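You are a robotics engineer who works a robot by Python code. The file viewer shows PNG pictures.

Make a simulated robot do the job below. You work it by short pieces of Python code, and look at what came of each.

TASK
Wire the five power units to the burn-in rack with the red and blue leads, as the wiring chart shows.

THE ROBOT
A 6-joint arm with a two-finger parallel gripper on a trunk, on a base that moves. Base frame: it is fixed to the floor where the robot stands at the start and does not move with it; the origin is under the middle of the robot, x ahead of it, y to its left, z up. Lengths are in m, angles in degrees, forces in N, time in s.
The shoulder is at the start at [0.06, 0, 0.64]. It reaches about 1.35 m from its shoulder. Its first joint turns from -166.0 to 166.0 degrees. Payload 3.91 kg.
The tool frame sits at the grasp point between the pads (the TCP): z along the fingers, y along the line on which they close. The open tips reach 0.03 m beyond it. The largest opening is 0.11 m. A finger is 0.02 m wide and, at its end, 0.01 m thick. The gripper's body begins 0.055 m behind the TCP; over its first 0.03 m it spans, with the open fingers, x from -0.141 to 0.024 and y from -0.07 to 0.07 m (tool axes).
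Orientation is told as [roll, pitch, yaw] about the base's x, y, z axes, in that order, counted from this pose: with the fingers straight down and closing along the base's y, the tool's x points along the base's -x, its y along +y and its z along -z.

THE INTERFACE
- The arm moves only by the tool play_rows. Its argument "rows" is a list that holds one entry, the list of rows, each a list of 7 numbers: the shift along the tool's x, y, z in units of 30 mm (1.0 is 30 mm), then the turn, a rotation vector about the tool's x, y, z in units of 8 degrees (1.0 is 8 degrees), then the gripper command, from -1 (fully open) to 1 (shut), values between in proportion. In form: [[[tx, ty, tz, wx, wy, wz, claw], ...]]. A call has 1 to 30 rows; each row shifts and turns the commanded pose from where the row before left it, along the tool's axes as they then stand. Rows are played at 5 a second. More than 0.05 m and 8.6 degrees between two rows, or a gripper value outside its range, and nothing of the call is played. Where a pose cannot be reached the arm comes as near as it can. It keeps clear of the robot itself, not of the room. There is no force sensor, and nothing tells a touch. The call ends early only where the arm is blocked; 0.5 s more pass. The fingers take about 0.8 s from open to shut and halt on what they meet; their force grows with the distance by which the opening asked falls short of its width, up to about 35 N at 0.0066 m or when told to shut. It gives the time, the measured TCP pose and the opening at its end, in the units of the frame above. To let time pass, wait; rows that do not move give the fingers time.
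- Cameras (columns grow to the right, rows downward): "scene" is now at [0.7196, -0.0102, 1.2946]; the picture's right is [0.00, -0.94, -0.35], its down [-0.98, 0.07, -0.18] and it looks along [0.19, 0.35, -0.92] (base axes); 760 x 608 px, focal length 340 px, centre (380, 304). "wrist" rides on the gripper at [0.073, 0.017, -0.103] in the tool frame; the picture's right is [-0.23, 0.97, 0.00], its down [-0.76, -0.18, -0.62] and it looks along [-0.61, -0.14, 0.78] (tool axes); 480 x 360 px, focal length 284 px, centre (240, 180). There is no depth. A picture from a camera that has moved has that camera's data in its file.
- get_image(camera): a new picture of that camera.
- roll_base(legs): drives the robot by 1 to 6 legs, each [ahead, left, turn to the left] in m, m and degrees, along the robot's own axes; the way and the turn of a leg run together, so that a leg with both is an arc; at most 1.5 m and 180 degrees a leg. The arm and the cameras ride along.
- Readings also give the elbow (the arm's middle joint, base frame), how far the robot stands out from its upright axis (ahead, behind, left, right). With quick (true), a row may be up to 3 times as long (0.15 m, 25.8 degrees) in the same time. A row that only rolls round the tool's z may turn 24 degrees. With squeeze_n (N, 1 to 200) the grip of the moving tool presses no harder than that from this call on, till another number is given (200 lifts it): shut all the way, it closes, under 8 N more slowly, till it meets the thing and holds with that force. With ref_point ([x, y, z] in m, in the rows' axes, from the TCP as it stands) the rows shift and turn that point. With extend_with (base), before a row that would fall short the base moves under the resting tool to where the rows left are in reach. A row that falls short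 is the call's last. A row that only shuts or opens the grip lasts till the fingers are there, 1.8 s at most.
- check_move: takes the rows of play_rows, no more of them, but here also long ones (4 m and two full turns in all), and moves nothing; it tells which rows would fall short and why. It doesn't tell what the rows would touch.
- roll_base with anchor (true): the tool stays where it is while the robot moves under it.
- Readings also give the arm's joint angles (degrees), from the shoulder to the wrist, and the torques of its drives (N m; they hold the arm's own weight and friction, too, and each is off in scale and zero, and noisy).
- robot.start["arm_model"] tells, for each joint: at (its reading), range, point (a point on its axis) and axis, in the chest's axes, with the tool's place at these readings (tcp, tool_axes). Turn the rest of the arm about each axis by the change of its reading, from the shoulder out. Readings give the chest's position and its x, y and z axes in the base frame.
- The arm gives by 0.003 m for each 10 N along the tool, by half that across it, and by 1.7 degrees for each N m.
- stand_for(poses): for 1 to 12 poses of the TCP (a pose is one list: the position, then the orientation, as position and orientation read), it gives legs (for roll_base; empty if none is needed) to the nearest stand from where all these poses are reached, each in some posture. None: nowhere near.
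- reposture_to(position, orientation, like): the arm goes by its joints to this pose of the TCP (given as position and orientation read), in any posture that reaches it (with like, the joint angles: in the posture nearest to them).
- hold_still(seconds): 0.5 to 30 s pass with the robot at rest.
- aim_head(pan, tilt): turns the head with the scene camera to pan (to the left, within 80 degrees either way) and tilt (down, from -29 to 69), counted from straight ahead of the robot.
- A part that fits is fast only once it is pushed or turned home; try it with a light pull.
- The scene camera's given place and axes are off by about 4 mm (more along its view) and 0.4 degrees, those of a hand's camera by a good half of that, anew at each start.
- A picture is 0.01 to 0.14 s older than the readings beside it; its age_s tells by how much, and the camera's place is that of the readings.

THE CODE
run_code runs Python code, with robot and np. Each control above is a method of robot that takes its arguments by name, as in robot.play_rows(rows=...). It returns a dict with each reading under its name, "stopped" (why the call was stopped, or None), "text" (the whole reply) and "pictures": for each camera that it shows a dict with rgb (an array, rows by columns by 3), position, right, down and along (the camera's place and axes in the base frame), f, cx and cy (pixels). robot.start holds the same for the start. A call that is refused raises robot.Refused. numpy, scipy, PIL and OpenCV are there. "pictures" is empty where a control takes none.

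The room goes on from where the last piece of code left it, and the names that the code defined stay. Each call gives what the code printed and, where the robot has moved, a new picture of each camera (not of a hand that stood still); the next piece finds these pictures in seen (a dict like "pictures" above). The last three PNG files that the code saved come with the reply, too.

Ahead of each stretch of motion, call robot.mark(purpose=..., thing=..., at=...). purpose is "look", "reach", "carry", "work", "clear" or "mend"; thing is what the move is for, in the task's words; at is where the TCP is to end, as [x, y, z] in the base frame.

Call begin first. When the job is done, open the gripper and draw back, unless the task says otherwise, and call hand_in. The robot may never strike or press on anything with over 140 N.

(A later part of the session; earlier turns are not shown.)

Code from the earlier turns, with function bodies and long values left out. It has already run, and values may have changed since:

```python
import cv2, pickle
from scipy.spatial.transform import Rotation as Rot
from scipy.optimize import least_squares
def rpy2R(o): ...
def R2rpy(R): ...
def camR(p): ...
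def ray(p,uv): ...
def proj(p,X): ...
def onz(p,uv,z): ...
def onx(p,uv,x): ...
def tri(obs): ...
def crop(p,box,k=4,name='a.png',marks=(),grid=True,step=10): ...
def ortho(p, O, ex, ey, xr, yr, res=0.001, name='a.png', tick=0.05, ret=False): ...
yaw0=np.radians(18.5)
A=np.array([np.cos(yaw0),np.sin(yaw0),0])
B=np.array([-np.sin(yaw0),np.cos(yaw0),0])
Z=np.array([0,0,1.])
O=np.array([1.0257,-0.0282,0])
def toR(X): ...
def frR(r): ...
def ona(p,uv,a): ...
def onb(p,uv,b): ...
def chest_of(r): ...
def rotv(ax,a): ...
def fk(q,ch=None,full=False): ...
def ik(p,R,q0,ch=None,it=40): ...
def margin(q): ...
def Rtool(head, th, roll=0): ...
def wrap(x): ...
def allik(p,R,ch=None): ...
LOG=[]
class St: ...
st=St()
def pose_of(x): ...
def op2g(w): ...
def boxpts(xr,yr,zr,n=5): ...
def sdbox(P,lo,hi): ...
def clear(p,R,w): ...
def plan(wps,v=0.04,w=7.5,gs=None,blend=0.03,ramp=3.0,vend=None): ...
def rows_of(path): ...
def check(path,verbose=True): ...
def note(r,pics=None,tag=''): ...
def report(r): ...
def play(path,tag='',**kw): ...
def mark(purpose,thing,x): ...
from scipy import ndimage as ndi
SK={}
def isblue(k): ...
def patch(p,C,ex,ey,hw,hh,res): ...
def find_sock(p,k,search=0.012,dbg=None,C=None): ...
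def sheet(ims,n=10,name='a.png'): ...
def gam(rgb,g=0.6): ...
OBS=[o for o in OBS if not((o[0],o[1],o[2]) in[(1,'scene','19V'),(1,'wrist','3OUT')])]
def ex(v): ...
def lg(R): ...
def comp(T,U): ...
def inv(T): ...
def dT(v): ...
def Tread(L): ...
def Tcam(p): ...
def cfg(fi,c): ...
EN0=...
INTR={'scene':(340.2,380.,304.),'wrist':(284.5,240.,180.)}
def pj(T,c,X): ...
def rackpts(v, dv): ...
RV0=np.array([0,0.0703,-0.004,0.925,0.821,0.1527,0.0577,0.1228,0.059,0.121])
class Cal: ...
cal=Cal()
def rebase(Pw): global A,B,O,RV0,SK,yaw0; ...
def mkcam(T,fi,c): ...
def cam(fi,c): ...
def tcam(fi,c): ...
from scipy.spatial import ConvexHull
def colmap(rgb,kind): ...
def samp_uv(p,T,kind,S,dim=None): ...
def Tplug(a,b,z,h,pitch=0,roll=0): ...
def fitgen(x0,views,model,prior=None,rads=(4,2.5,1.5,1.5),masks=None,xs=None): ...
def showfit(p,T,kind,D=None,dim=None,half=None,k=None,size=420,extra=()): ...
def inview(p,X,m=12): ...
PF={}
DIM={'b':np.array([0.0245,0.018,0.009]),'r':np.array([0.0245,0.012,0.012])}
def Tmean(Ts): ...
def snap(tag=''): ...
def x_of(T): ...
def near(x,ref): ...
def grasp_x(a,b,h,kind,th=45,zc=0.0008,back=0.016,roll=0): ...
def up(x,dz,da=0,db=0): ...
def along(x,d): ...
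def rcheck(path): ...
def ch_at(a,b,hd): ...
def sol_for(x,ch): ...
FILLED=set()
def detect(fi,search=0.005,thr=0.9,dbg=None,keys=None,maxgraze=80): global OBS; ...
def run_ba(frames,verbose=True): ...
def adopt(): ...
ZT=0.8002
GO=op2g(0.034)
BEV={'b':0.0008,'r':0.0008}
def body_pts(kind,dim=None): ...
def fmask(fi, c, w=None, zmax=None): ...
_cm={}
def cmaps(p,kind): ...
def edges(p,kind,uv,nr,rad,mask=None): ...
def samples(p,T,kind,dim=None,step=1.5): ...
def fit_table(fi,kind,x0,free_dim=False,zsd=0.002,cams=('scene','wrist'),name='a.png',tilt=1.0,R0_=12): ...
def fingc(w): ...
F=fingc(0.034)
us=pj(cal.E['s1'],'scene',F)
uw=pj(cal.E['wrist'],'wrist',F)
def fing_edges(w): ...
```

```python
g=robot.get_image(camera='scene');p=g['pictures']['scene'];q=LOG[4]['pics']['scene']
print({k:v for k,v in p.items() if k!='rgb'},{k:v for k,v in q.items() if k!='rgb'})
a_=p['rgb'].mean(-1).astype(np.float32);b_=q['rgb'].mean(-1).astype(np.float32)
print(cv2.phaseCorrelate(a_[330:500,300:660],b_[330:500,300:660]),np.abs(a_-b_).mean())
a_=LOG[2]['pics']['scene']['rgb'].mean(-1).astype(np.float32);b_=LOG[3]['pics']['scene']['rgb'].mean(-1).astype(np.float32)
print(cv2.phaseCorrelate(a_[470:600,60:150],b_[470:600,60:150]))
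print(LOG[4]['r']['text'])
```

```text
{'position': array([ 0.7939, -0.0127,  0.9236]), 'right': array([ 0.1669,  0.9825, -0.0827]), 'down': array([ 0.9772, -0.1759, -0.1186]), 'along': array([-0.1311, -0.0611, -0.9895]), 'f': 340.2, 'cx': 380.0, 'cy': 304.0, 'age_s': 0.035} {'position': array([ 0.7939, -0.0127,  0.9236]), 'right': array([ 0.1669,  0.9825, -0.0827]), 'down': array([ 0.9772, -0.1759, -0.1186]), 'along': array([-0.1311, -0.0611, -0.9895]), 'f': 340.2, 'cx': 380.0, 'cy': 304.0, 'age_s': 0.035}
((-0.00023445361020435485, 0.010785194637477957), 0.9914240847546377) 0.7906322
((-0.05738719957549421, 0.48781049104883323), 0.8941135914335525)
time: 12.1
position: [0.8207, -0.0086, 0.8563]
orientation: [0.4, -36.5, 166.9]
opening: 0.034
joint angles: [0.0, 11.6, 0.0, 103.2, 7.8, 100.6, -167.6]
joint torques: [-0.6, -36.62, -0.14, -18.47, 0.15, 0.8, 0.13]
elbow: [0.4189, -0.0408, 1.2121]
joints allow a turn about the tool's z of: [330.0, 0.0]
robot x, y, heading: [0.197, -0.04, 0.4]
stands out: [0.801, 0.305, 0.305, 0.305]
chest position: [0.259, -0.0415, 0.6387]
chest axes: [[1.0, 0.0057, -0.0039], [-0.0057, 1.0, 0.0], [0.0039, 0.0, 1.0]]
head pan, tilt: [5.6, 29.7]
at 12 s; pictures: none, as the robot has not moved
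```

```python
FOB=[(2,'scene',0.1098,[(227.7,354.6),(242.4,405.6),(676.6,384.4),(645.0,437.0)]),(2,'wrist',0.1098,[(352.2,129.5),(352.6,95.5),(156.6,168.0),(142.2,140.3)]),
(4,'scene',0.034,[(377.6,354.3),(np.nan,np.nan),(521.7,363.4),(506.2,417.5)]),(4,'wrist',0.034,[(np.nan,np.nan),(276.6,112.0),(218.6,155.6),(208.6,126.3)])]
cal.dw=np.zeros(3);cal.off={}
def run_ba(frames,verbose=True):
    n=len(frames);idx={f:i for i,f in enumerate(frames)};N0=59
    G={}
    for o in OBS:
        if o[0] in idx: G.setdefault((o[0],o[1]),[]).append(o)
    TR={f:Tread(LOG[f]) for f in frames}
    TC={(f,c):Tcam(p) for f in frames for c,p in LOG[f]['pics'].items() if not(f==2 and c=='wrist')}
    def unpack(x):
        EN={k:comp(EN0[k],dT(x[6*i:6*i+6])) for i,k in enumerate(['wrist','s0','s1'])}
        dl={'wrist':x[18:24],'s0':x[24:30],'s1':x[24:30]}
        E={k:comp(EN[k],dT(dl[k])) for k in EN}
        T={f:(TR[f][0]+x[N0+6*i:N0+3+6*i],ex(x[N0+3+6*i:N0+6+6*i])@TR[f][1]) for f,i in idx.items()}
        return EN,E,rackpts(RV0+x[30:40],x[40:50].reshape(5,2)),T
    sp,so=0.0006,np.radians(0.1)
    def res(x,parts=False):
        EN,E,P,T=unpack(x);r=[];px=[]
        def CT(f,c):
            M=comp(T[f],E[cfg(f,c)]);return (M[0]+x[53:56],ex(x[56:59])@M[1]) if c=='scene' else M
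        r+=[x[18:21]/0.0025,x[21:24]/np.radians(.3),x[24:27]/0.005,x[27:30]/np.radians(.45),x[40:50]/0.0002,x[50:53]/np.array([0.002,0.0005,0.001])]
        r+=[x[53:59]/np.array([.004,.004,.004,1e-5,1e-5,1e-5]),[(RV0[5]+x[35]-0.15)/0.0001]]
        r.append((EN['wrist'][0]-np.array([0.073,0.017,-0.103]))/0.0004)
        for f,i in idx.items():
            if f==2: r+=[(T[2][0]-T[1][0])/0.00005,lg(T[2][1]@T[1][1].T)/0.0001]
            else: r+=[x[N0+6*i:N0+3+6*i]/sp,x[N0+3+6*i:N0+6+6*i]/so]
        for (f,c),Tc in TC.items():
            M=comp(T[f],EN[cfg(f,c)]);r+=[(M[0]-Tc[0])/sp,lg(M[1]@Tc[1].T)/so]
        for (f,c),os_ in G.items():
            e=pj(CT(f,c),c,frR(np.array([P[o[2]] for o in os_])))-np.array([o[3] for o in os_]);px.append(((f,c[0]),e));r.append(e.ravel()/0.12)
        for f,c,w,uv in FOB:
            if f not in idx: continue
            hx,tz=0.009+x[50],0.03+x[51];hy=w/2+x[52]
            e=(pj(comp(inv(T[f]),CT(f,c)),c,np.array([[-hx,hy,tz],[hx,hy,tz],[-hx,-hy,tz],[hx,-hy,tz]]))-np.array(uv)).ravel();e=e[~np.isnan(e)];px.append((('f',f,c[0]),e));r.append(e/0.4)
        if parts: return px
        return np.concatenate(r)
    sol=least_squares(res,np.zeros(N0+6*n),x_scale=1e-3,loss='soft_l1',f_scale=3,max_nfev=30)
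    x=sol.x;cal.EN,cal.E,P,T=unpack(x);cal.T.update(T);cal.x=x;cal.P=P;cal.dw=x[53:56]
    sd=np.sqrt(np.diag(np.linalg.inv(sol.jac.T@sol.jac)))
    if verbose:
        print('cost %.1f'%sol.cost,[(k,round(float(np.sqrt((e**2).mean())),2)) for k,e in res(x,True)])
        print('dw',np.round(x[18:21]*1e3,2),np.round(np.degrees(x[21:24]),2),'ds',np.round(x[24:27]*1e3,2),np.round(np.degrees(x[27:30]),2),'world',np.round(x[53:56]*1e3,2),np.round(sd[53:56]*1e3,2))
        print('rack yaw %.3f'%np.degrees(x[30]),(RV0+x[30:40])[1:],'sd',np.round(sd[30:40]*1e3,2));print('fing',np.round(x[50:53]*1e3,2),'cams',cal.E['wrist'][0],cal.E['s1'][0])
    return sol
def mkcam(T,fi,c):
    E=cal.E[cfg(fi,c)]
    if c=='scene': E=(E[0]+cal.T[fi][1].T@cal.dw+cal.off.get(fi,0),E[1])
    Tc=comp(T,E);f,cx,cy=INTR[c]
    return {'position':Tc[0],'right':Tc[1][:,0],'down':Tc[1][:,1],'along':Tc[1][:,2],'f':f,'cx':cx,'cy':cy,'rgb':LOG[fi]['pics'][c]['rgb'],'T':Tc,'c':c,'fi':fi}
sol=run_ba([0,1,2,3,4])
DIM['b']=np.array([0.026,0.018,0.010]);BEV['b']=0.001
x1=fit_table(4,'b',[-0.207,0.0995,148.8],True)
x2=fit_table(4,'b',[-0.226,0.060,144.2],True,name='b.png')
x3=fit_table(4,'b',[-0.1305,0.172,91],True,name='c.png',R0_=6)
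```

```text
cost 39.3 [((0, 's'), 0.05), ((0, 'w'), 0.09), ((1, 's'), 0.04), ((1, 'w'), 0.07), ((2, 's'), 0.04), ((3, 's'), 0.07), ((3, 'w'), 0.07), (('f', 2, 's'), 0.23), (('f', 2, 'w'), 0.19), (('f', 4, 's'), 0.3), (('f', 4, 'w'), 0.2)]
dw [-3.49  0.14 -3.14] [-0.06  0.05  0.02] ds [-1.05 -4.04 -0.35] [-0.5   0.18 -0.18] world [ 1.24 -0.9   1.37] [0.05 0.04 0.4 ]
rack yaw 0.009 [ 0.0745 -0.0004  0.9303  0.8302  0.15    0.0578  0.122   0.0599  0.12  ] sd [0.93 0.59 0.7  0.63 0.59 0.09 0.41 0.39 0.42 0.41]
fing [ 0.57 -0.32  1.01] cams [ 0.0756  0.0143 -0.1059] [-0.0652  0.0104 -0.037 ]
plug a,b,z [-0.2067  0.0987  0.8052] h,pitch,roll [148.5  -2.6   0.4] dim [25.8 17.9 10.1  1. ] sd [0.07 0.05 0.2 ] [0.13 0.92 0.55] e 0.10 [162, 69]
plug a,b,z [-0.2257  0.0596  0.8053] h,pitch,roll [144.1  -0.2  -0.5] dim [25.7 17.7 10.   0.9] sd [0.06 0.04 0.14] [0.21 0.51 0.58] e 0.13 [101, 81]
plug a,b,z [-0.1313  0.1717  0.8054] h,pitch,roll [90.6 -0.2 -0.4] dim [25.1 17.   9.3  0.1] sd [0.04 0.11 0.07] [0.18 0.27 0.43] e 0.10 [132, 81]
at 12 s; pictures: a.png, b.png, c.png
```

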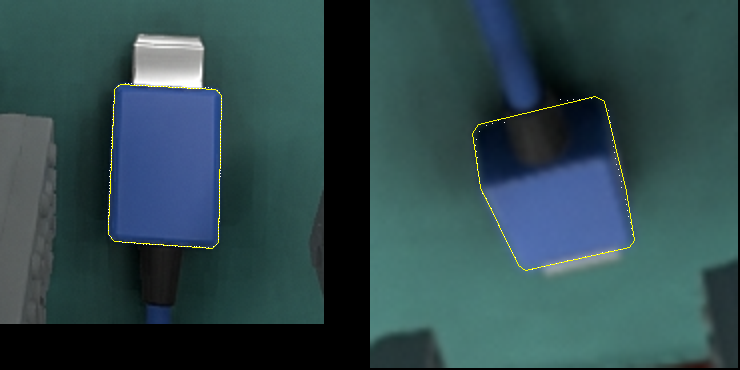

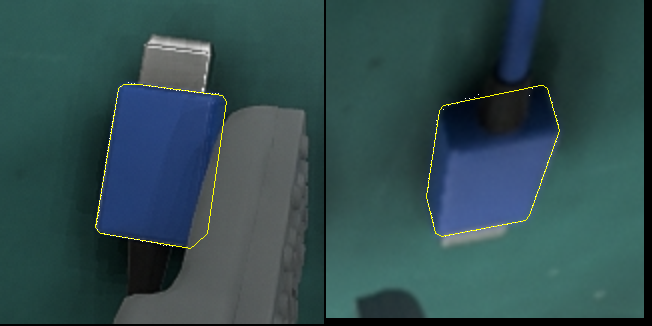

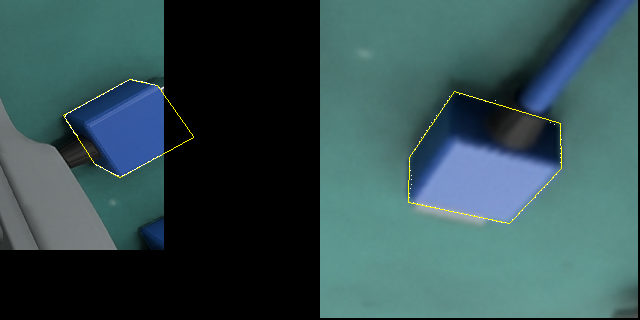

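```python
adopt();ZT=0.8003
def corrected(xd,fi):
    """command that brings the true pose to xd, given the offset seen at frame fi"""
    pd,Rd=pose_of(xd);L=LOG[fi];T=cal.T[fi]
    return near(x_of((pd-(T[0]-L['p']),L['R']@T[1].T@Rd)),xd[3])
def gripstep(g,n=1): return np.array([np.r_[st.x,g]]*n)
x1=fit_table(4,'b',[-0.207,0.0987,148.5],name=None)
xg=corrected(grasp_x(x1[0],x1[1],x1[3],'b',36,zc=x1[2]-0.005-ZT+0.0008,back=0.018),4);print(xg,st.x)
path=plan([xg],v=0.012,ramp=2);check(path)
path=np.vstack([path,np.r_[xg,GO],np.r_[xg,1.0]])
r=play(path,'grasp');fi=snap()
```

```text
plug a,b,z [-0.2064  0.0989  0.8053] h,pitch,roll [148.5  -2.3   0.1] dim  sd [0.04 0.04 0.08] [0.12 0.47 0.47] e 0.10 [160, 70]
[ -0.1844   0.0847   0.8303 148.5635  35.5101  -0.2786] [ -0.1817   0.0842   0.8557 148.2541  36.       0.    ]
rows 5 jmargin 3.3 maxdq 1.1 min|j5| 97 q [   0.   12.  105.    8.   97. -169.] {'fing-table': np.float64(-0.0005)}
#5 t=13.9 stop=None err mm(a,b,z) [ 2.6  -0.35 -1.34] deg [ 0.05  0.31 -0.06] open 0.0169 tq [-0.47, -36.29, -0.09, -17.67, 0.19, 0.74, 0.07]
snap 5 vs cmd [ 2.27 -0.05 -0.37] [0.06 0.33 0.06]
at 14 s; pictures: scene, wrist
```

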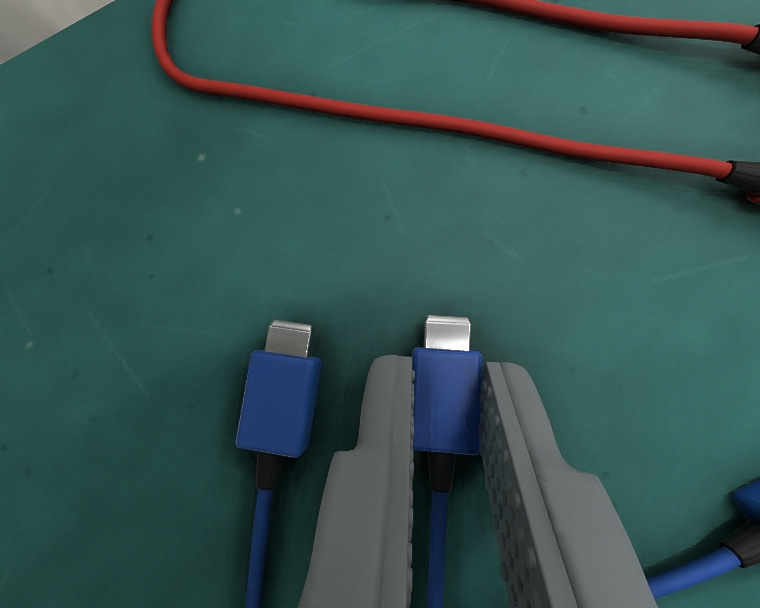

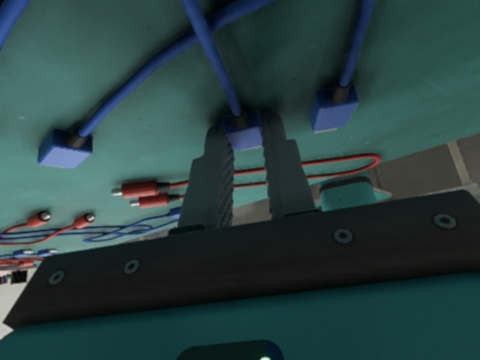

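```python
def occluded(p,X,w):
    """X: points in the tool frame; p: camera in the tool frame"""
    o=p['T'][0];d=X-o;L=np.linalg.norm(d,axis=1);d=d/L[:,None];occ=np.zeros(len(X),bool)
    for sg in(1,-1):
        ys=sorted([sg*(w/2-0.0002),sg*(w/2+0.013)]);lo=np.array([-0.0103,ys[0],-0.06]);hi=np.array([0.0103,ys[1],0.0303])
        t1=(lo-o)/d;t2=(hi-o)/d;tn=np.minimum(t1,t2).max(1);tf=np.maximum(t1,t2).min(1)
        occ|=(tn<tf)&(tn<L-(0.0005 if sg>0 else 0.009))
    return occ
def Tin(x):
    # plug in the tool frame: x=(px,py,pz, tilt, yaw, roll)
    R=Rtool(-np.degrees(yaw0),x[3]).T@rotv(Z,np.radians(x[4]))@rotv(np.array([1.,0,0]),np.radians(x[5]))
    return (np.array(x[:3]),R)
def xin_of(T):
    d=T[1][:,0];th=np.degrees(np.arctan2(d[2],-d[0]));M=Rtool(-np.degrees(yaw0),th)@T[1]
    y,_,ro=Rot.from_matrix(M).as_euler('ZYX',degrees=True);return np.r_[T[0],th,y,ro]
def fit_hand(fis,kind,x0,sd0=(0.002,0.0005,0.002,3,1.5,1.0),name='a.png',rads=(5,3,2,1.5),free_dim=False):
    fis=np.atleast_1d(fis);vs=[(tcam(int(f),c),c) for f in fis for c in('scene','wrist')]
    d0=np.r_[DIM[kind],BEV[kind]];x=np.r_[x0,d0];xr=x.copy();xr[1]=0
    sd0=np.r_[sd0,np.array([.001,.001,.001,.0003]) if free_dim else [0.00003]*4]
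    if kind=='r': sd0[5]=0.01
    for rad in rads:
        D=[]
        for p,c in vs:
            T=Tin(x);S=samples(p,T,kind,x[6:]);Pb=T[0]+body_pts(kind,x[6:])@T[1].T
            X=Pb[S[:,0].astype(int)]*(1-S[:,2:3])+Pb[S[:,1].astype(int)]*S[:,2:3]
            S=S[~occluded(p,X,LOG[p['fi']]['r']['opening'])];uv=samp_uv(p,T,kind,S,x[6:])
            t=edges(p,kind,uv,S[:,3:5],rad);g=~np.isnan(t);D.append((S[g],uv[g]+t[g,None]*S[g,3:5]))
        def res(x,pr=True):
            r=[((samp_uv(p,Tin(x),kind,S,x[6:])-e)*S[:,3:5]).sum(1)/0.5 for (p,c),(S,e) in zip(vs,D) if len(S)]
            return np.concatenate(r+([(x-xr)/sd0] if pr else []))
        sol=least_squares(res,x,loss='cauchy',f_scale=max(1.5,rad),x_scale=np.r_[[1e-3]*3,[1]*3,[1e-3]*4],max_nfev=30);x=sol.x
    sd=np.sqrt(np.diag(np.linalg.pinv(sol.jac.T@sol.jac)))
    print('in hand mm',np.round(x[:3]*1e3,2),'tilt,yaw,roll',np.round(x[3:6],1),'sd',np.round(sd[:3]*1e3,2),np.round(sd[3:6],2),'e %.2f'%(np.median(np.abs(res(x,False)))*.5),[len(d[0]) for d in D],np.round(x[6:]*1e3,1) if free_dim else '')
    if name:
        ims=[]
        for (p,c),d in list(zip(vs,D))[-2:]:
            p=dict(p);p['rgb']=gam(p['rgb'],0.7 if c=='wrist' else 0.9);ims.append(showfit(p,Tin(x),kind,d,x[6:],size=520))
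        sheet(ims,2,name)
    return x[:6]
xi0=xin_of(comp(inv(cal.T[5]),Tplug(x1[0],x1[1],x1[2],x1[3])));print(xi0)
xi=fit_hand(5,'b',xi0)
```

```text
[-0.0083  0.0006  0.0365 35.8173 -0.1171  0.1575]
in hand mm [-7.47  0.1  36.43] tilt,yaw,roll [36.9 -0.  -0.4] sd [0.06 0.04 0.06] [0.32 0.14 0.52] e 0.20 [142, 45]
at 14 s; pictures: a.png
```

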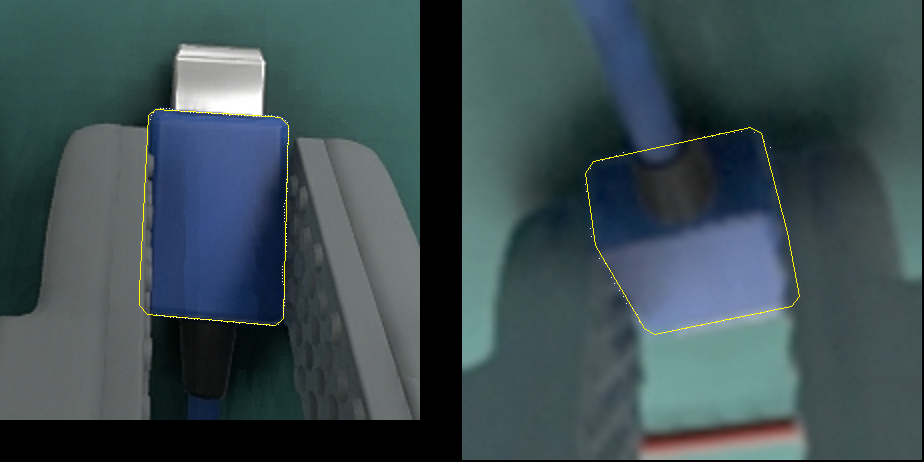

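```python
def xfor(xi,a,b,z,h=0,pitch=0,roll=0):
    return near(x_of(comp(Tplug(a,b,z,h,pitch,roll),inv(Tin(xi)))),h)
def plug_now(xi,fi):
    T=comp(cal.T[fi],Tin(xi));h,pi_,ro=Rot.from_matrix(rotv(Z,-yaw0)@T[1]).as_euler('ZYX',degrees=True);return np.r_[toR(T[0]),h,-pi_,ro]
xi[3]=36.3;xi[5]=0
sk=SK['5OUT']
w=[xfor(xi,-0.205,0.105,0.84,143),xfor(xi,-0.15,0.125,0.86,80),xfor(xi,-0.06,0.065,0.836,4),xfor(xi,-0.035,sk[1],sk[2],0)]
path=plan(w,blend=[0.03,0.15,0.03]);check(path)
mark('carry',"blue plug to unit 5's OUT",xfor(xi,0,sk[1],sk[2],0))
r=play(path,'standoff');fi=snap();print(r['stands out'],r['position'])
```

```text
rows 23 jmargin 4.2 maxdq 10.2 min|j5| 29 q [ -0.   2. 116.  22.  29. -34.] {'wrist-wall': np.float64(0.0107), 'fing-table': np.float64(0.0061)}
#6 t=19.1 stop=None err mm(a,b,z) [ 0.37  0.52 -0.08] deg [-0.08  0.3  -0.05] open 0.0169 tq [-0.55, -26.39, -0.28, -20.47, 0.11, -0.75, 0.12]
snap 6 vs cmd [ 1.09  0.03 -0.18] [-0.04  0.21 -0.02]
[0.796, 0.305, 0.305, 0.305] [0.9404, 0.0062, 0.8551]
at 19 s; pictures: scene, wrist
```

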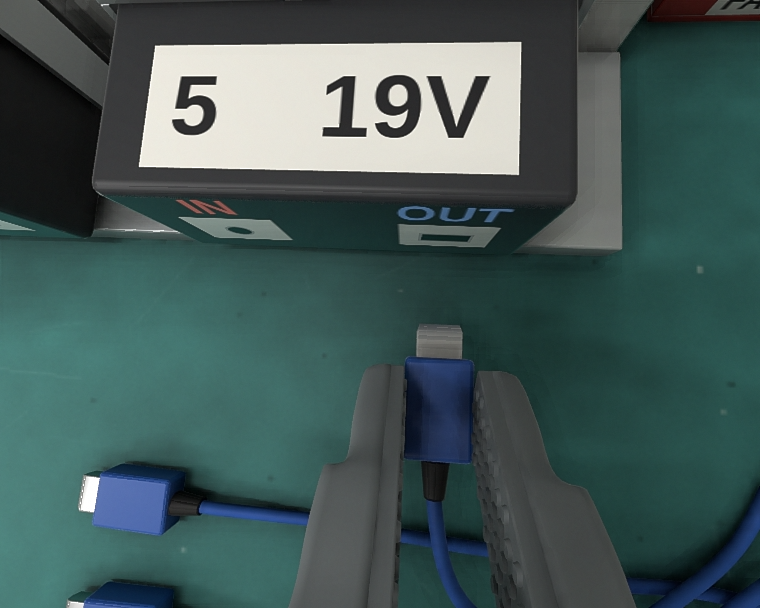

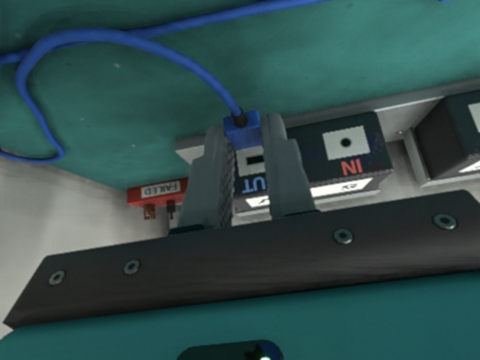

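```python
dbg=[];print(detect(6,0.004,thr=0.85,dbg=dbg));sheet(dbg,10,'b.png')
xi2=fit_hand(6,'b',xi)
print(plug_now(xi2,6),SK['5OUT'])
p=cam(6,'scene');q=cam(6,'wrist')
i1=ortho(p,O,-B,Z,(-0.15,-0.03),(0.81,0.86),0.00012,None,0.01);i2=ortho(q,O,-B,Z,(-0.15,-0.03),(0.81,0.86),0.00012,None,0.01)
sheet([np.array(i1),gam(np.array(i2))],1,'c.png')
```

```text
[('s', '5OUT', 0.98, [-0.9, -2.1]), ('s', '5IN', 0.98, [0.5, -2.0]), ('w', '5IN', 0.98, [-0.2, -0.3])]
in hand mm [-7.1   0.31 36.43] tilt,yaw,roll [38.3  0.3 -0.1] sd [0.05 0.04 0.09] [0.36 0.13 0.46] e 0.19 [148, 50] 
[-0.0343  0.0603  0.8297  0.3182 -2.1723 -0.0998] [0.     0.06   0.8302]
at 19 s; pictures: b.png, a.png, c.png
```

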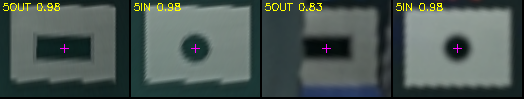

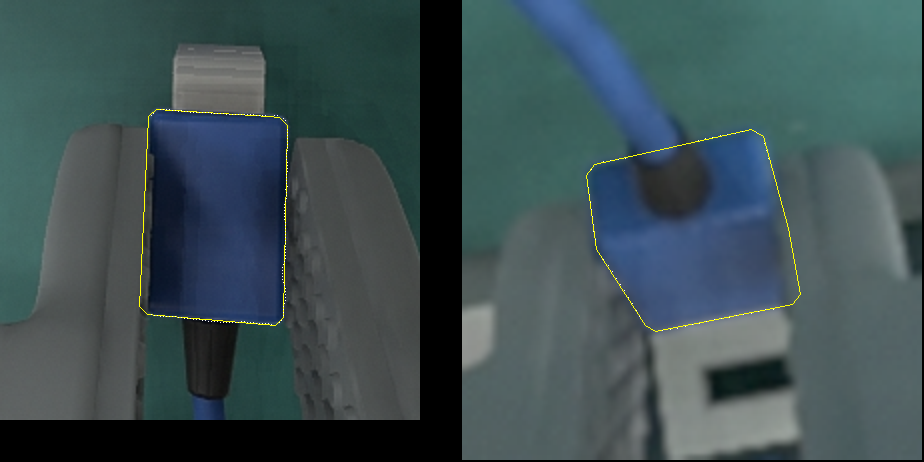

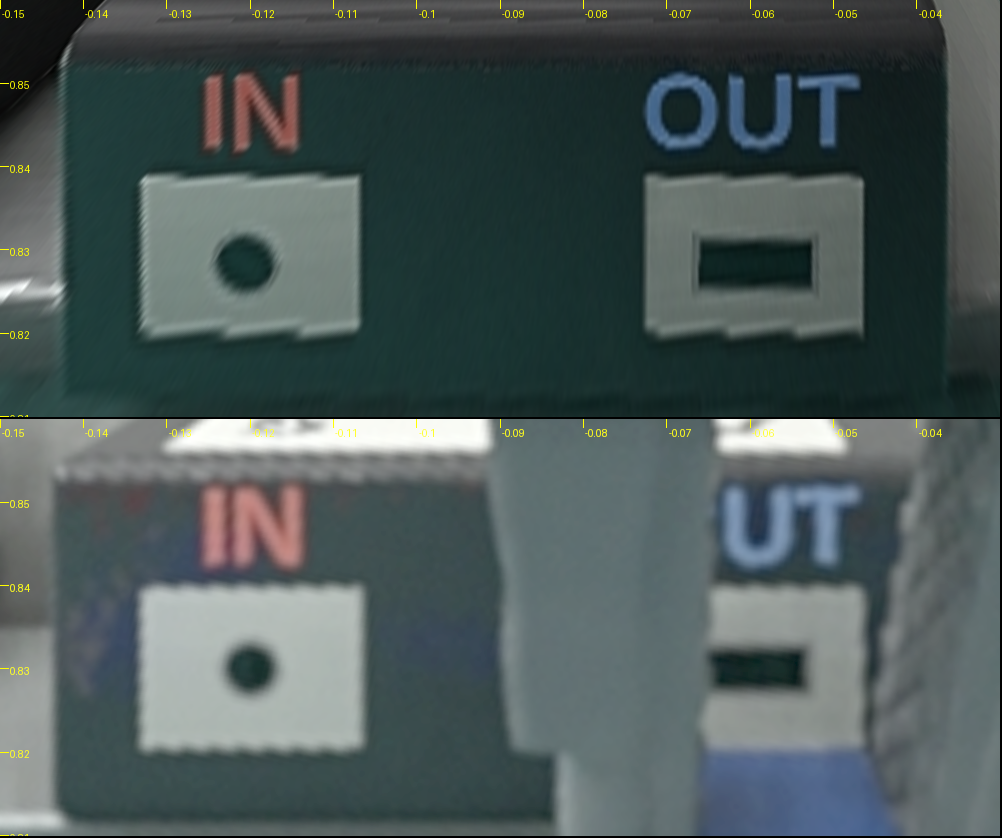

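```python
sol=run_ba([0,1,2,3,4,5,6]);adopt()
F=fingc(0.0169)
ims=[np.array(crop(gam(LOG[f]['pics']['scene']['rgb'],0.7),(380,335,510,395),10,None,marks=pj(tcam(f,'scene')['T'],'scene',F))) for f in(5,6)]
sheet(ims,1,'b.png')
print(x_of(cal.T[5]),x_of(cal.T[6]))
xi=np.r_[xi[:3],x_of(cal.T[5])[4],0,0]
for f in (5,6): xi2=fit_hand(f,'b',xi,sd0=(0.002,0.0005,0.002,0.05,1.5,0.3))
print(plug_now(xi2,6),SK['5OUT'])
print(detect(6,0.004,thr=0.85))
```

```text
cost 48.7 [((0, 's'), 0.05), ((0, 'w'), 0.09), ((1, 's'), 0.04), ((1, 'w'), 0.07), ((2, 's'), 0.05), ((3, 's'), 0.07), ((3, 'w'), 0.08), ((6, 's'), 0.03), ((6, 'w'), 0.09), (('f', 2, 's'), 0.21), (('f', 2, 'w'), 0.16), (('f', 4, 's'), 0.3), (('f', 4, 'w'), 0.18)]
dw [-3.42  0.09 -3.19] [-0.01  0.    0.03] ds [-1.02 -3.92 -0.11] [-0.57  0.2  -0.13] world [ 1.23 -0.89  1.47] [0.05 0.04 0.39]
rack yaw -0.048 [ 0.0746 -0.0003  0.9299  0.8299  0.15    0.0578  0.1219  0.0598  0.12  ] sd [0.79 0.45 0.5  0.49 0.48 0.08 0.32 0.31 0.33 0.33]
fing [ 0.56 -0.32  1.  ] cams [ 0.0755  0.0143 -0.1059] [-0.0652  0.0104 -0.0369]
[ -0.1814   0.0847   0.8299 148.6433  35.7871  -0.1586] [-0.0608  0.0605  0.8548  0.0328 36.0717 -0.0314]
in hand mm [-7.49  0.13 36.14] tilt,yaw,roll [35.8  0.1 -0.2] sd [0.04 0.04 0.06] [0.06 0.14 0.34] e 0.21 [133, 46] 
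in hand mm [-7.35  0.35 35.83] tilt,yaw,roll [35.8  0.6 -0.1] sd [0.04 0.04 0.05] [0.05 0.12 0.27] e 0.18 [150, 53] 
[-0.0338  0.0609  0.8302  0.6797  0.2747 -0.1156] [0.     0.06   0.8299]
[('s', '5OUT', 0.98, [-0.0, 0.0]), ('s', '5IN', 0.98, [-0.0, 0.0]), ('w', '5IN', 0.98, [0.1, -0.0])]
at 19 s; pictures: b.png, a.png
```

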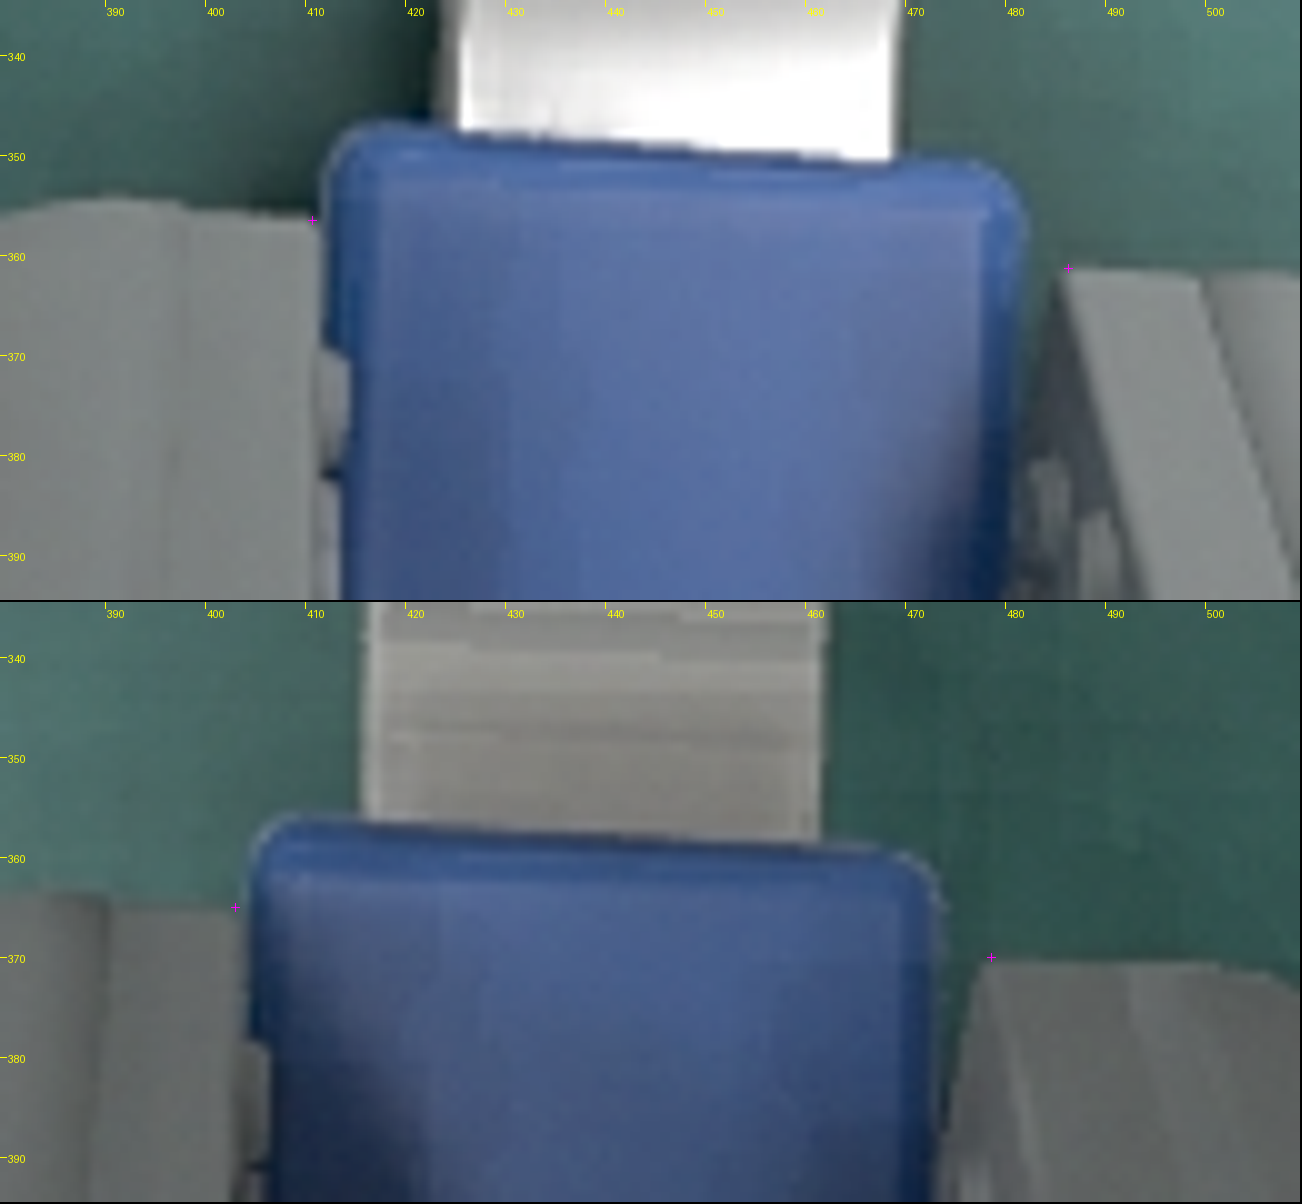

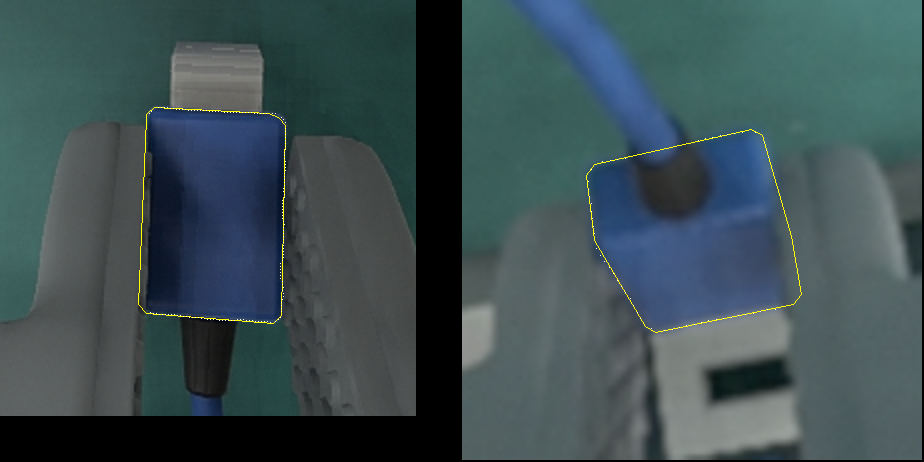

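```python
def safe(path,allow=(),lim=0.012):
    mm,dq,cl=check(path)
    bad={k:d for k,d in cl.items() if d<(lim if not k.startswith('fing') else 0.004) and k not in allow}
    if mm<2.5 or dq>25 or bad: raise RuntimeError('unsafe %s %.1f %.1f'%(bad,mm,dq))
    return path
def refine(fi,sp=0.00035,so=0.06,verbose=True):
    """hand pose from readings + sockets seen"""
    L=LOG[fi]
    if 'T0' not in L: L['T0']=cal.T[fi]
    cal.T[fi]=L['T0'];T0=L['T0'];d=detect(fi,0.004,thr=0.93);os_=[o for o in OBS if o[0]==fi]
    if os_:
        def res(x):
            T=(T0[0]+x[:3],ex(x[3:6])@T0[1]);r=[x[:3]/sp,x[3:6]/np.radians(so)]
            for o in os_: r.append((pj(mkcam(T,fi,o[1])['T'],o[1],frR(SK[o[2]]))-o[3])/0.25)
            return np.concatenate(r)
        so_=least_squares(res,np.zeros(6),x_scale=1e-3,loss='soft_l1',f_scale=2);x=so_.x;cal.T[fi]=(T0[0]+x[:3],ex(x[3:6])@T0[1])
        sd=np.sqrt(np.diag(np.array([A,B,Z])@np.linalg.inv(so_.jac.T@so_.jac)[:3,:3]@np.array([A,B,Z]).T))
        if verbose: print('refine',[(a,b) for a,b,_,_ in d],'shift',np.round(np.array([A,B,Z])@x[:3]*1e3,2),'sd',np.round(sd*1e3,2),'px',np.round(np.abs(res(x)[6:]).max()*.25,2),'vs cmd',np.round((toR(cal.T[fi][0])-toR(L['p']))*1e3,2))
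    elif verbose: print('refine: no sockets')
xi=np.array([-0.0074,0.0002,0.0360,35.8,0.2,0])
sk=SK['5OUT']
xd=corrected(xfor(xi,-0.011,sk[1],sk[2]),6)
path=safe(plan([xd],v=0.008,ramp=2))
r=play(path,'mouth');fi=snap();refine(fi);print(plug_now(xi,fi),sk)
crop(LOG[fi]['pics']['scene'],(360,270,520,400),6,'a.png')
```

```text
rows 5 jmargin 31.4 maxdq 0.8 min|j5| 29 q [ -1.   4. 113.  21.  30. -32.] {'fing-table': np.float64(0.0245), 'fing-units': np.float64(0.0134)}
#7 t=20.4 stop=None err mm(a,b,z) [ 2.03 -2.57 -0.6 ] deg [-0.11  0.03  0.18] open 0.0169 tq [-0.4, -29.15, 0.11, -20.42, 0.12, -0.86, 0.04]
snap 7 vs cmd [ 1.38 -1.74 -1.03] [-0.08 -0.02  0.17]
refine [('w', '5IN')] shift [-0.1   0.45  0.03] sd [0.35 0.17 0.2 ] px 0.11 vs cmd [ 1.28 -1.29 -1.  ]
[-0.0108  0.0584  0.8294  0.2109  0.2463 -0.0467] [0.     0.06   0.8299]
at 20 s; pictures: scene, wrist, a.png
```

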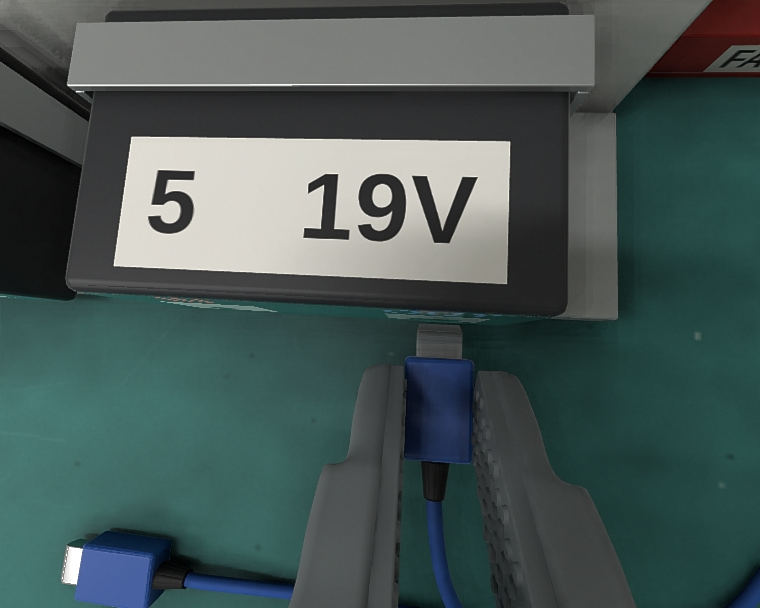

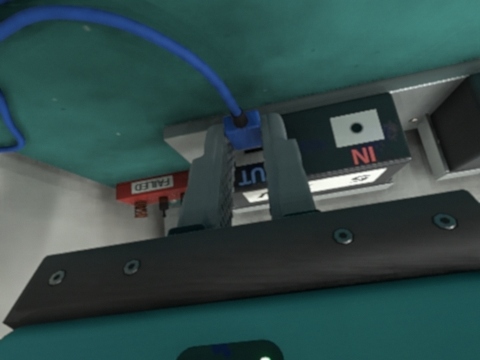

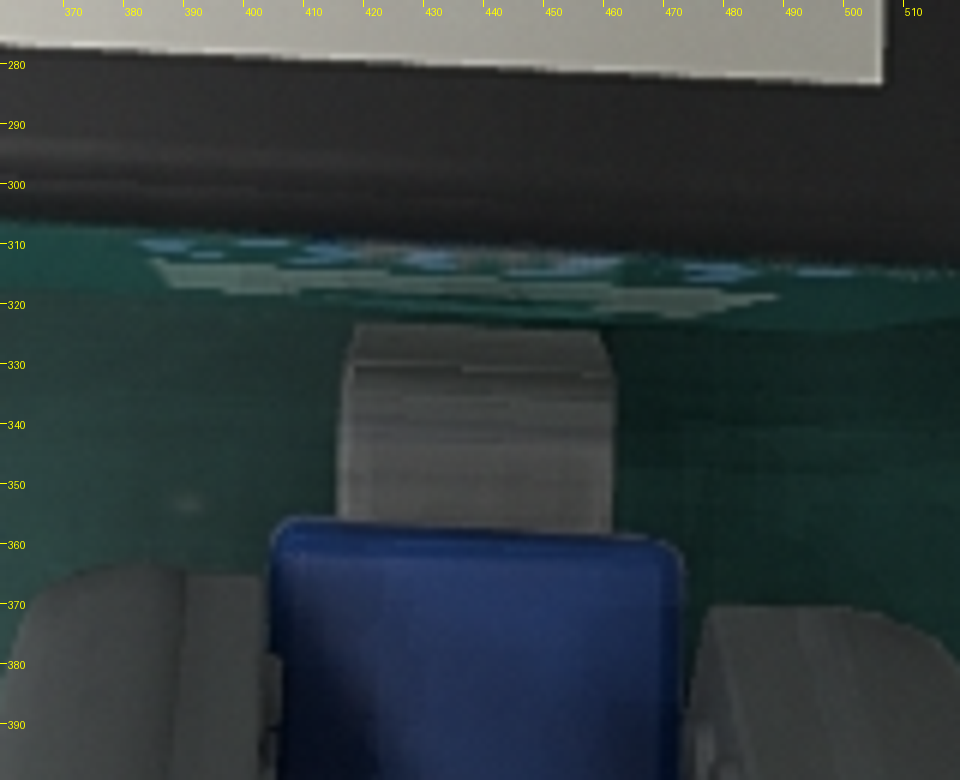

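```python
def line_edge(p,P0,P1,inside,rad=4,n=25,lo=0.08,minstep=60):
    """sub-pixel bright->dark edge points near the 3D segment P0-P1; inside: 3D point on the bright side"""
    g=p['rgb'].astype(np.float32).mean(-1);ts=np.linspace(lo,1-lo,n);X=P0+ts[:,None]*(P1-P0)
    if (((X-p['T'][0])@p['T'][1])[:,2]<0.02).any(): return ts[:0],np.zeros((0,2)),np.zeros(2)
    uv=pj(p['T'],p['c'],X);d=uv[-1]-uv[0];d/=np.linalg.norm(d);nr=np.array([d[1],-d[0]])
    if (pj(p['T'],p['c'],inside)-uv[0])@nr>0: nr=-nr
    ss=np.arange(-rad-2.5,rad+2.51,0.25);Q=uv[:,None]+ss[None,:,None]*nr;k=10
    V=ndi.map_coordinates(g,[Q[...,1],Q[...,0]],order=1,mode='constant',cval=np.nan);T=[];E=[]
    for t,u,v in zip(ts,uv,V):
        if np.isnan(v).any(): continue
        dd=v[:-2*k]-v[2*k:];sm=np.convolve(-np.diff(v),np.ones(5),'same')[k:k+len(dd)];m=sm.argmax()
        if dd[m]<minstep: continue
        seg=v[m:m+2*k+1];lev=(seg[0]+seg[-1])/2;c=np.where((seg[:-1]>=lev)&(seg[1:]<lev))[0]
        if len(c)!=1: continue
        c=c[0];T.append(t);E.append(u+nr*(ss[m+c]+0.25*(seg[c]-lev)/(seg[c]-seg[c+1])))
    return np.array(T),np.array(E).reshape(-1,2),nr
def label_segs(v,i):
    a0,a1,b0,b1,z=v;b0+=0.15*i;b1+=0.15*i
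    c=frR(np.array([[a0,b0,z],[a0,b1,z],[a1,b1,z],[a1,b0,z]]));return [(c[j],c[(j+1)%4],c.mean(0)) for j in range(4)]
for a_,b_ in [((139,166.5),(113.5,266.5)),((154.5,45.5),(131,136.5)),((521,41.5),(510.5,141.5)),((519.5,174.5),(507,283.5))]:
    print(toR(tri([(cam(6,'scene'),a_),(cam(7,'scene'),b_)])[0]))
print(toR(tri([(cam(6,'scene'),(139,166.5)),(cam(2,'scene'),(653.5,175.3))])[0]),toR(tri([(cam(6,'scene'),(521,41.5)),(cam(2,'scene'),(732,152))])[0]))
LAB=np.array([0.006,0.035,0.048,0.132,0.855])
c=toR(tri([(cam(6,'scene'),(139,166.5)),(cam(2,'scene'),(653.5,175.3))])[0]);d=toR(tri([(cam(6,'scene'),(521,41.5)),(cam(2,'scene'),(732,152))])[0])
LAB=np.array([c[0],d[0],d[1],c[1],(c[2]+d[2])/2])
for it in range(2):
    D=[]
    for f,us in [(1,range(2,5)),(2,range(5)),(3,range(4)),(6,[0])]:
        p=cam(f,'scene')
        for i in us:
            for j,(P0,P1,C) in enumerate(label_segs(LAB,i)):
                t,e,nr=line_edge(p,P0,P1,C,2 if f<6 else 4)
                if len(t)>5: D.append((p,i,j,t,e,nr))
    def res(v):
        r=[]
        for p,i,j,t,e,nr in D:
            P0,P1,_=label_segs(v,i)[j];r.append((pj(p['T'],'scene',P0+t[:,None]*(P1-P0))-e)@nr)
        return np.concatenate(r)
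    so_=least_squares(res,LAB,x_scale=1e-3,loss='soft_l1',f_scale=0.3);LAB=so_.x;print(LAB,np.median(np.abs(so_.fun)))
for f in(6,7):
    p=cam(f,'scene')
    print(f,[np.round(np.median((pj(p['T'],'scene',P0+t[:,None]*(P1-P0))-e)@nr),2) for P0,P1,C in label_segs(LAB,0) for t,e,nr in [line_edge(p,P0,P1,C,6)]])
```

```text
[0.0057 0.1309 0.8563]
[0.0358 0.1318 0.8554]
[0.0353 0.0484 0.8563]
[0.006  0.0481 0.8557]
[0.0064 0.1321 0.855 ] [0.0363 0.0483 0.8557]
[0.0063 0.0366 0.0481 0.1324 0.855 ] 0.15253195763990476
[0.0063 0.0365 0.0481 0.1324 0.855 ] 0.149630420861431
6 [np.float64(0.4), np.float64(0.67), np.float64(0.33), np.float64(0.14)]
7 [np.float64(-1.03), np.float64(0.99), np.float64(1.41), np.float64(-1.11)]
at 20 s; pictures: none, as the robot has not moved
```

```python
LAB=np.array([0.0064,0.0364,0.0482,0.1322,0.855])
def refine(fi,sp=0.0004,so=0.06,verbose=True):
    """hand pose from readings + sockets and labels seen"""
    L=LOG[fi]
    if 'T0' not in L: L['T0']=cal.T[fi]
    cal.T[fi]=L['T0'];T0=L['T0'];d=detect(fi,0.004,thr=0.93);os_=[o for o in OBS if o[0]==fi]
    p=cam(fi,'scene');D=[]
    for i in range(5):
        segs=label_segs(LAB,i);dist=np.linalg.norm(segs[0][2]-p['position'])
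        if dist>0.22: continue
        for P0,P1,C in segs:
            t,e,nr=line_edge(p,P0,P1,C,max(2,0.0015*340/dist),n=12)
            if len(t)>=5: D.append((P0+t[:,None]*(P1-P0),e,nr))
    if not(os_ or D): print('refine: nothing seen');return
    def res(x):
        T=(T0[0]+x[:3],ex(x[3:6])@T0[1]);r=[x[:3]/sp,x[3:6]/np.radians(so)];Tc={c:mkcam(T,fi,c)['T'] for c in('scene','wrist')}
        for o in os_: r.append((pj(Tc[o[1]],o[1],frR(SK[o[2]]))-o[3])/0.2)
        for X,e,nr in D: r.append((pj(Tc['scene'],'scene',X)-e)@nr/1.5)
        return np.concatenate(r)
    so_=least_squares(res,np.zeros(6),x_scale=1e-3,loss='soft_l1',f_scale=1.5);x=so_.x;cal.T[fi]=(T0[0]+x[:3],ex(x[3:6])@T0[1])
    M=np.array([A,B,Z]);sd=np.sqrt(np.diag(M@np.linalg.inv(so_.jac.T@so_.jac)[:3,:3]@M.T));rr=res(x)[6:];n=2*len(os_)
    if verbose: print('refine',[a+b for a,b,_,_ in d],'edges',len(D),'shift',np.round(M@x[:3]*1e3,2),'sd',np.round(sd*1e3,2),'px',np.round(np.abs(rr[:n]).max()*.2,2) if n else '-',np.round(np.median(np.abs(rr[n:]))*1.5,2) if D else '-','vs cmd',np.round((toR(cal.T[fi][0])-toR(L['p']))*1e3,2))
for f in (6,7): refine(f);print(plug_now(xi,f))
p=cam(7,'scene');T=comp(cal.T[7],Tin(xi))
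for uv in [(419,323.5),(459,325),(416,356),(461,358)]: print(np.round(T[1].T@(onz(p,uv,T[0][2]+0.002)-T[0])*1e3,2))
```

```text
refine ['s5OUT', 's5IN', 'w5IN'] edges 4 shift [ 0.02  0.01 -0.04] sd [0.06 0.07 0.11] px 0.13 0.14 vs cmd [ 1.16  0.38 -0.42]
[-0.0336  0.0607  0.83    0.2332  0.2629 -0.0305]
refine ['w5IN'] edges 4 shift [ 0.24  0.66 -0.15] sd [0.08 0.08 0.12] px 0.08 0.12 vs cmd [ 1.62 -1.08 -1.18]
[-0.0104  0.0586  0.8293  0.2057  0.2413 -0.0493]
[9.07 5.54 1.97]
[ 9.23 -5.1   1.96]
[0.35 5.95 2.  ]
[ 0.53 -5.91  1.99]
at 20 s; pictures: none, as the robot has not moved
```

```python
def push_path(xi,k,fi,over=0.003,step=0.003):
    sk=SK[k];now=plug_now(xi,fi);a0=now[0]-sk[0]
    aa=np.r_[a0,a0+0.0006,np.linspace(a0+0.0006,over,int(np.ceil((over-a0-0.0006)/step))+1)[1:]]
    return np.array([np.r_[corrected(xfor(xi,sk[0]+a,sk[1],sk[2]),fi),1.0] for a in aa])
path=push_path(xi,'5OUT',7);check(path)
mark('work',"push the blue plug into unit 5's OUT",path[-1])
r=play(path,'push');fi=snap();FILLED.add('5OUT');refine(fi,sp=0.0006,so=0.1);print(plug_now(xi,fi))
xi3=fit_hand(fi,'b',xi,name='b.png');print(plug_now(xi3,fi))
crop(LOG[fi]['pics']['scene'],(360,290,520,420),6,'a.png')
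```

```text
rows 7 jmargin 33.7 maxdq 1.1 min|j5| 30 q [ -2.   5. 112.  20.  30. -31.] {'fing-table': np.float64(0.0253), 'fing-units': np.float64(-0.0001)}
#8 t=22.0 stop=None err mm(a,b,z) [-1.54 -1.4  -0.59] deg [0.   0.59 0.  ] open 0.0169 tq [-2.13, -28.7, -0.01, -25.26, 0.69, -2.96, 0.13]
snap 8 vs cmd [-1.56 -1.08 -0.61] [ 0.04  0.54 -0.07]
refine ['w5IN'] edges 4 shift [0.44 0.11 0.1 ] sd [0.08 0.1  0.14] px 0.1 0.13 vs cmd [-1.13 -0.96 -0.51]
[ 0.      0.0601  0.8304 -0.2577 -0.5524  0.1319]
in hand mm [-6.44  0.47 34.83] tilt,yaw,roll [35.6  0.7 -0.4] sd [0.05 0.04 0.1 ] [0.41 0.15 0.48] e 0.21 [143, 52] 
[-0.0014  0.0603  0.8307  0.2495 -0.3102 -0.2903]
at 22 s; pictures: scene, wrist, b.png, a.png
```

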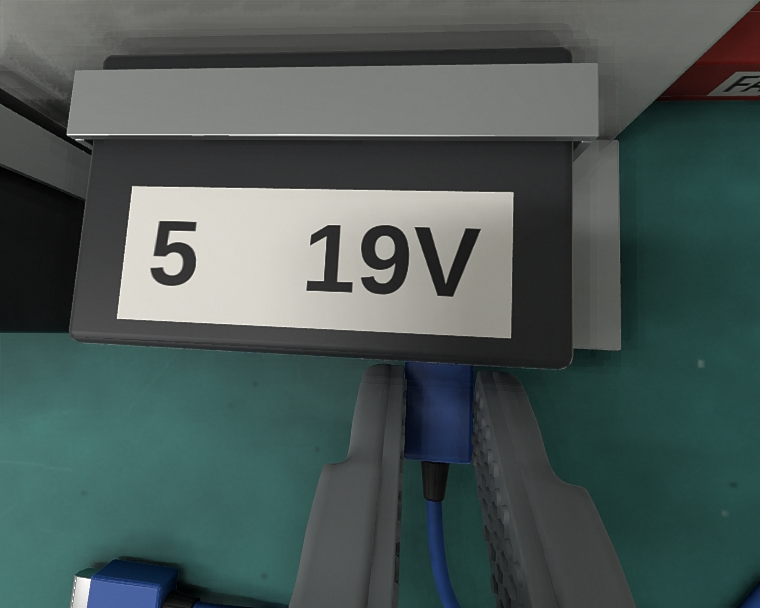

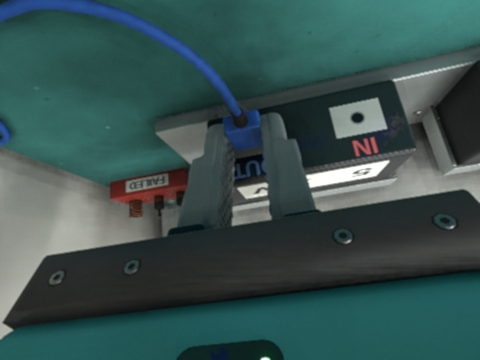

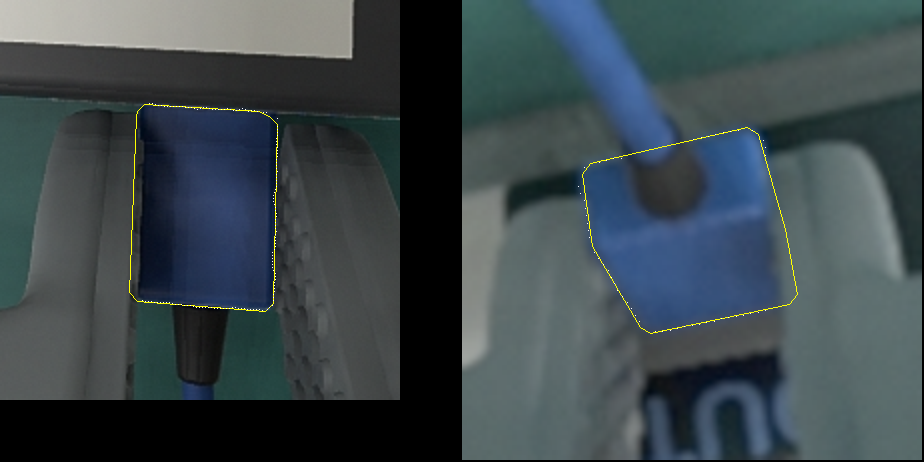

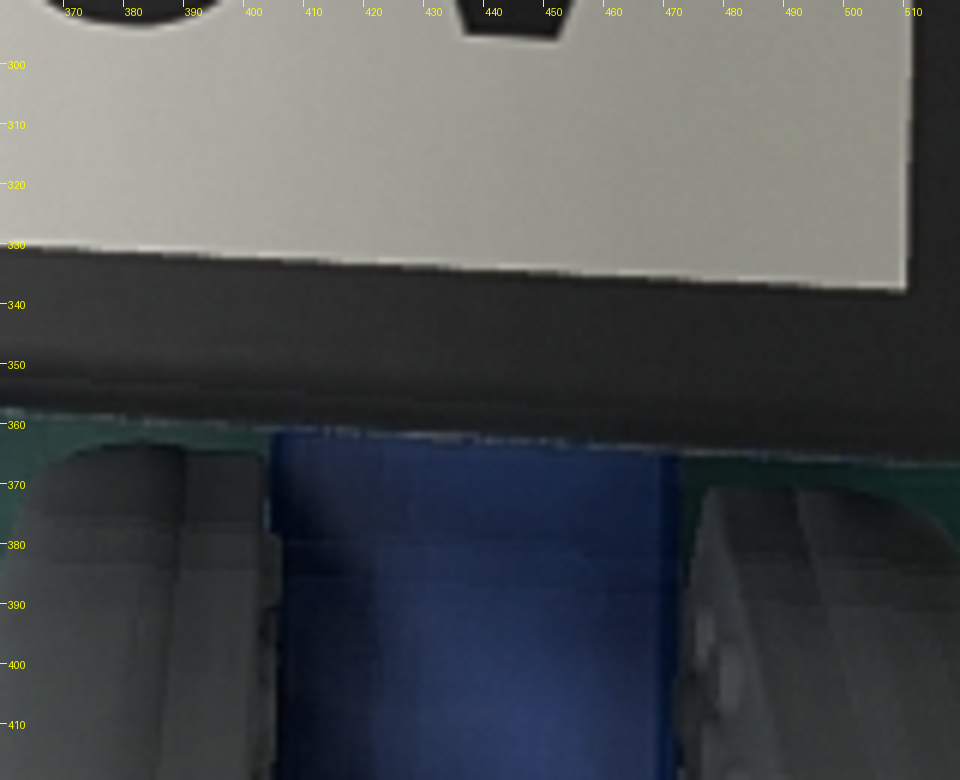

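```python
mark('work',"light pull on the blue plug in unit 5's OUT",up(st.x,0,-0.0045))
path=np.array([np.r_[up(st.x,0,-0.002),1],np.r_[up(st.x,0,-0.0045),1]])
r=play(path,'pull');fi=snap();refine(fi,sp=0.0006,so=0.1);print(plug_now(xi,fi))
```

```text
#9 t=22.6 stop=None err mm(a,b,z) [ 2.71 -1.21 -0.89] deg [-0.08 -0.01 -0.15] open 0.0169 tq [-0.92, -30.03, -0.26, -19.45, 0.11, -0.18, 0.1]
snap 9 vs cmd [ 2.91 -1.23 -0.7 ] [-0.07 -0.06 -0.22]
refine ['w5IN'] edges 4 shift [ 0.22  0.42 -0.17] sd [0.08 0.1  0.14] px 0.09 0.16 vs cmd [ 3.12 -0.81 -0.87]
[ 0.0001  0.0601  0.8303 -0.3909  0.0449  0.0156]
at 23 s; pictures: scene, wrist
```

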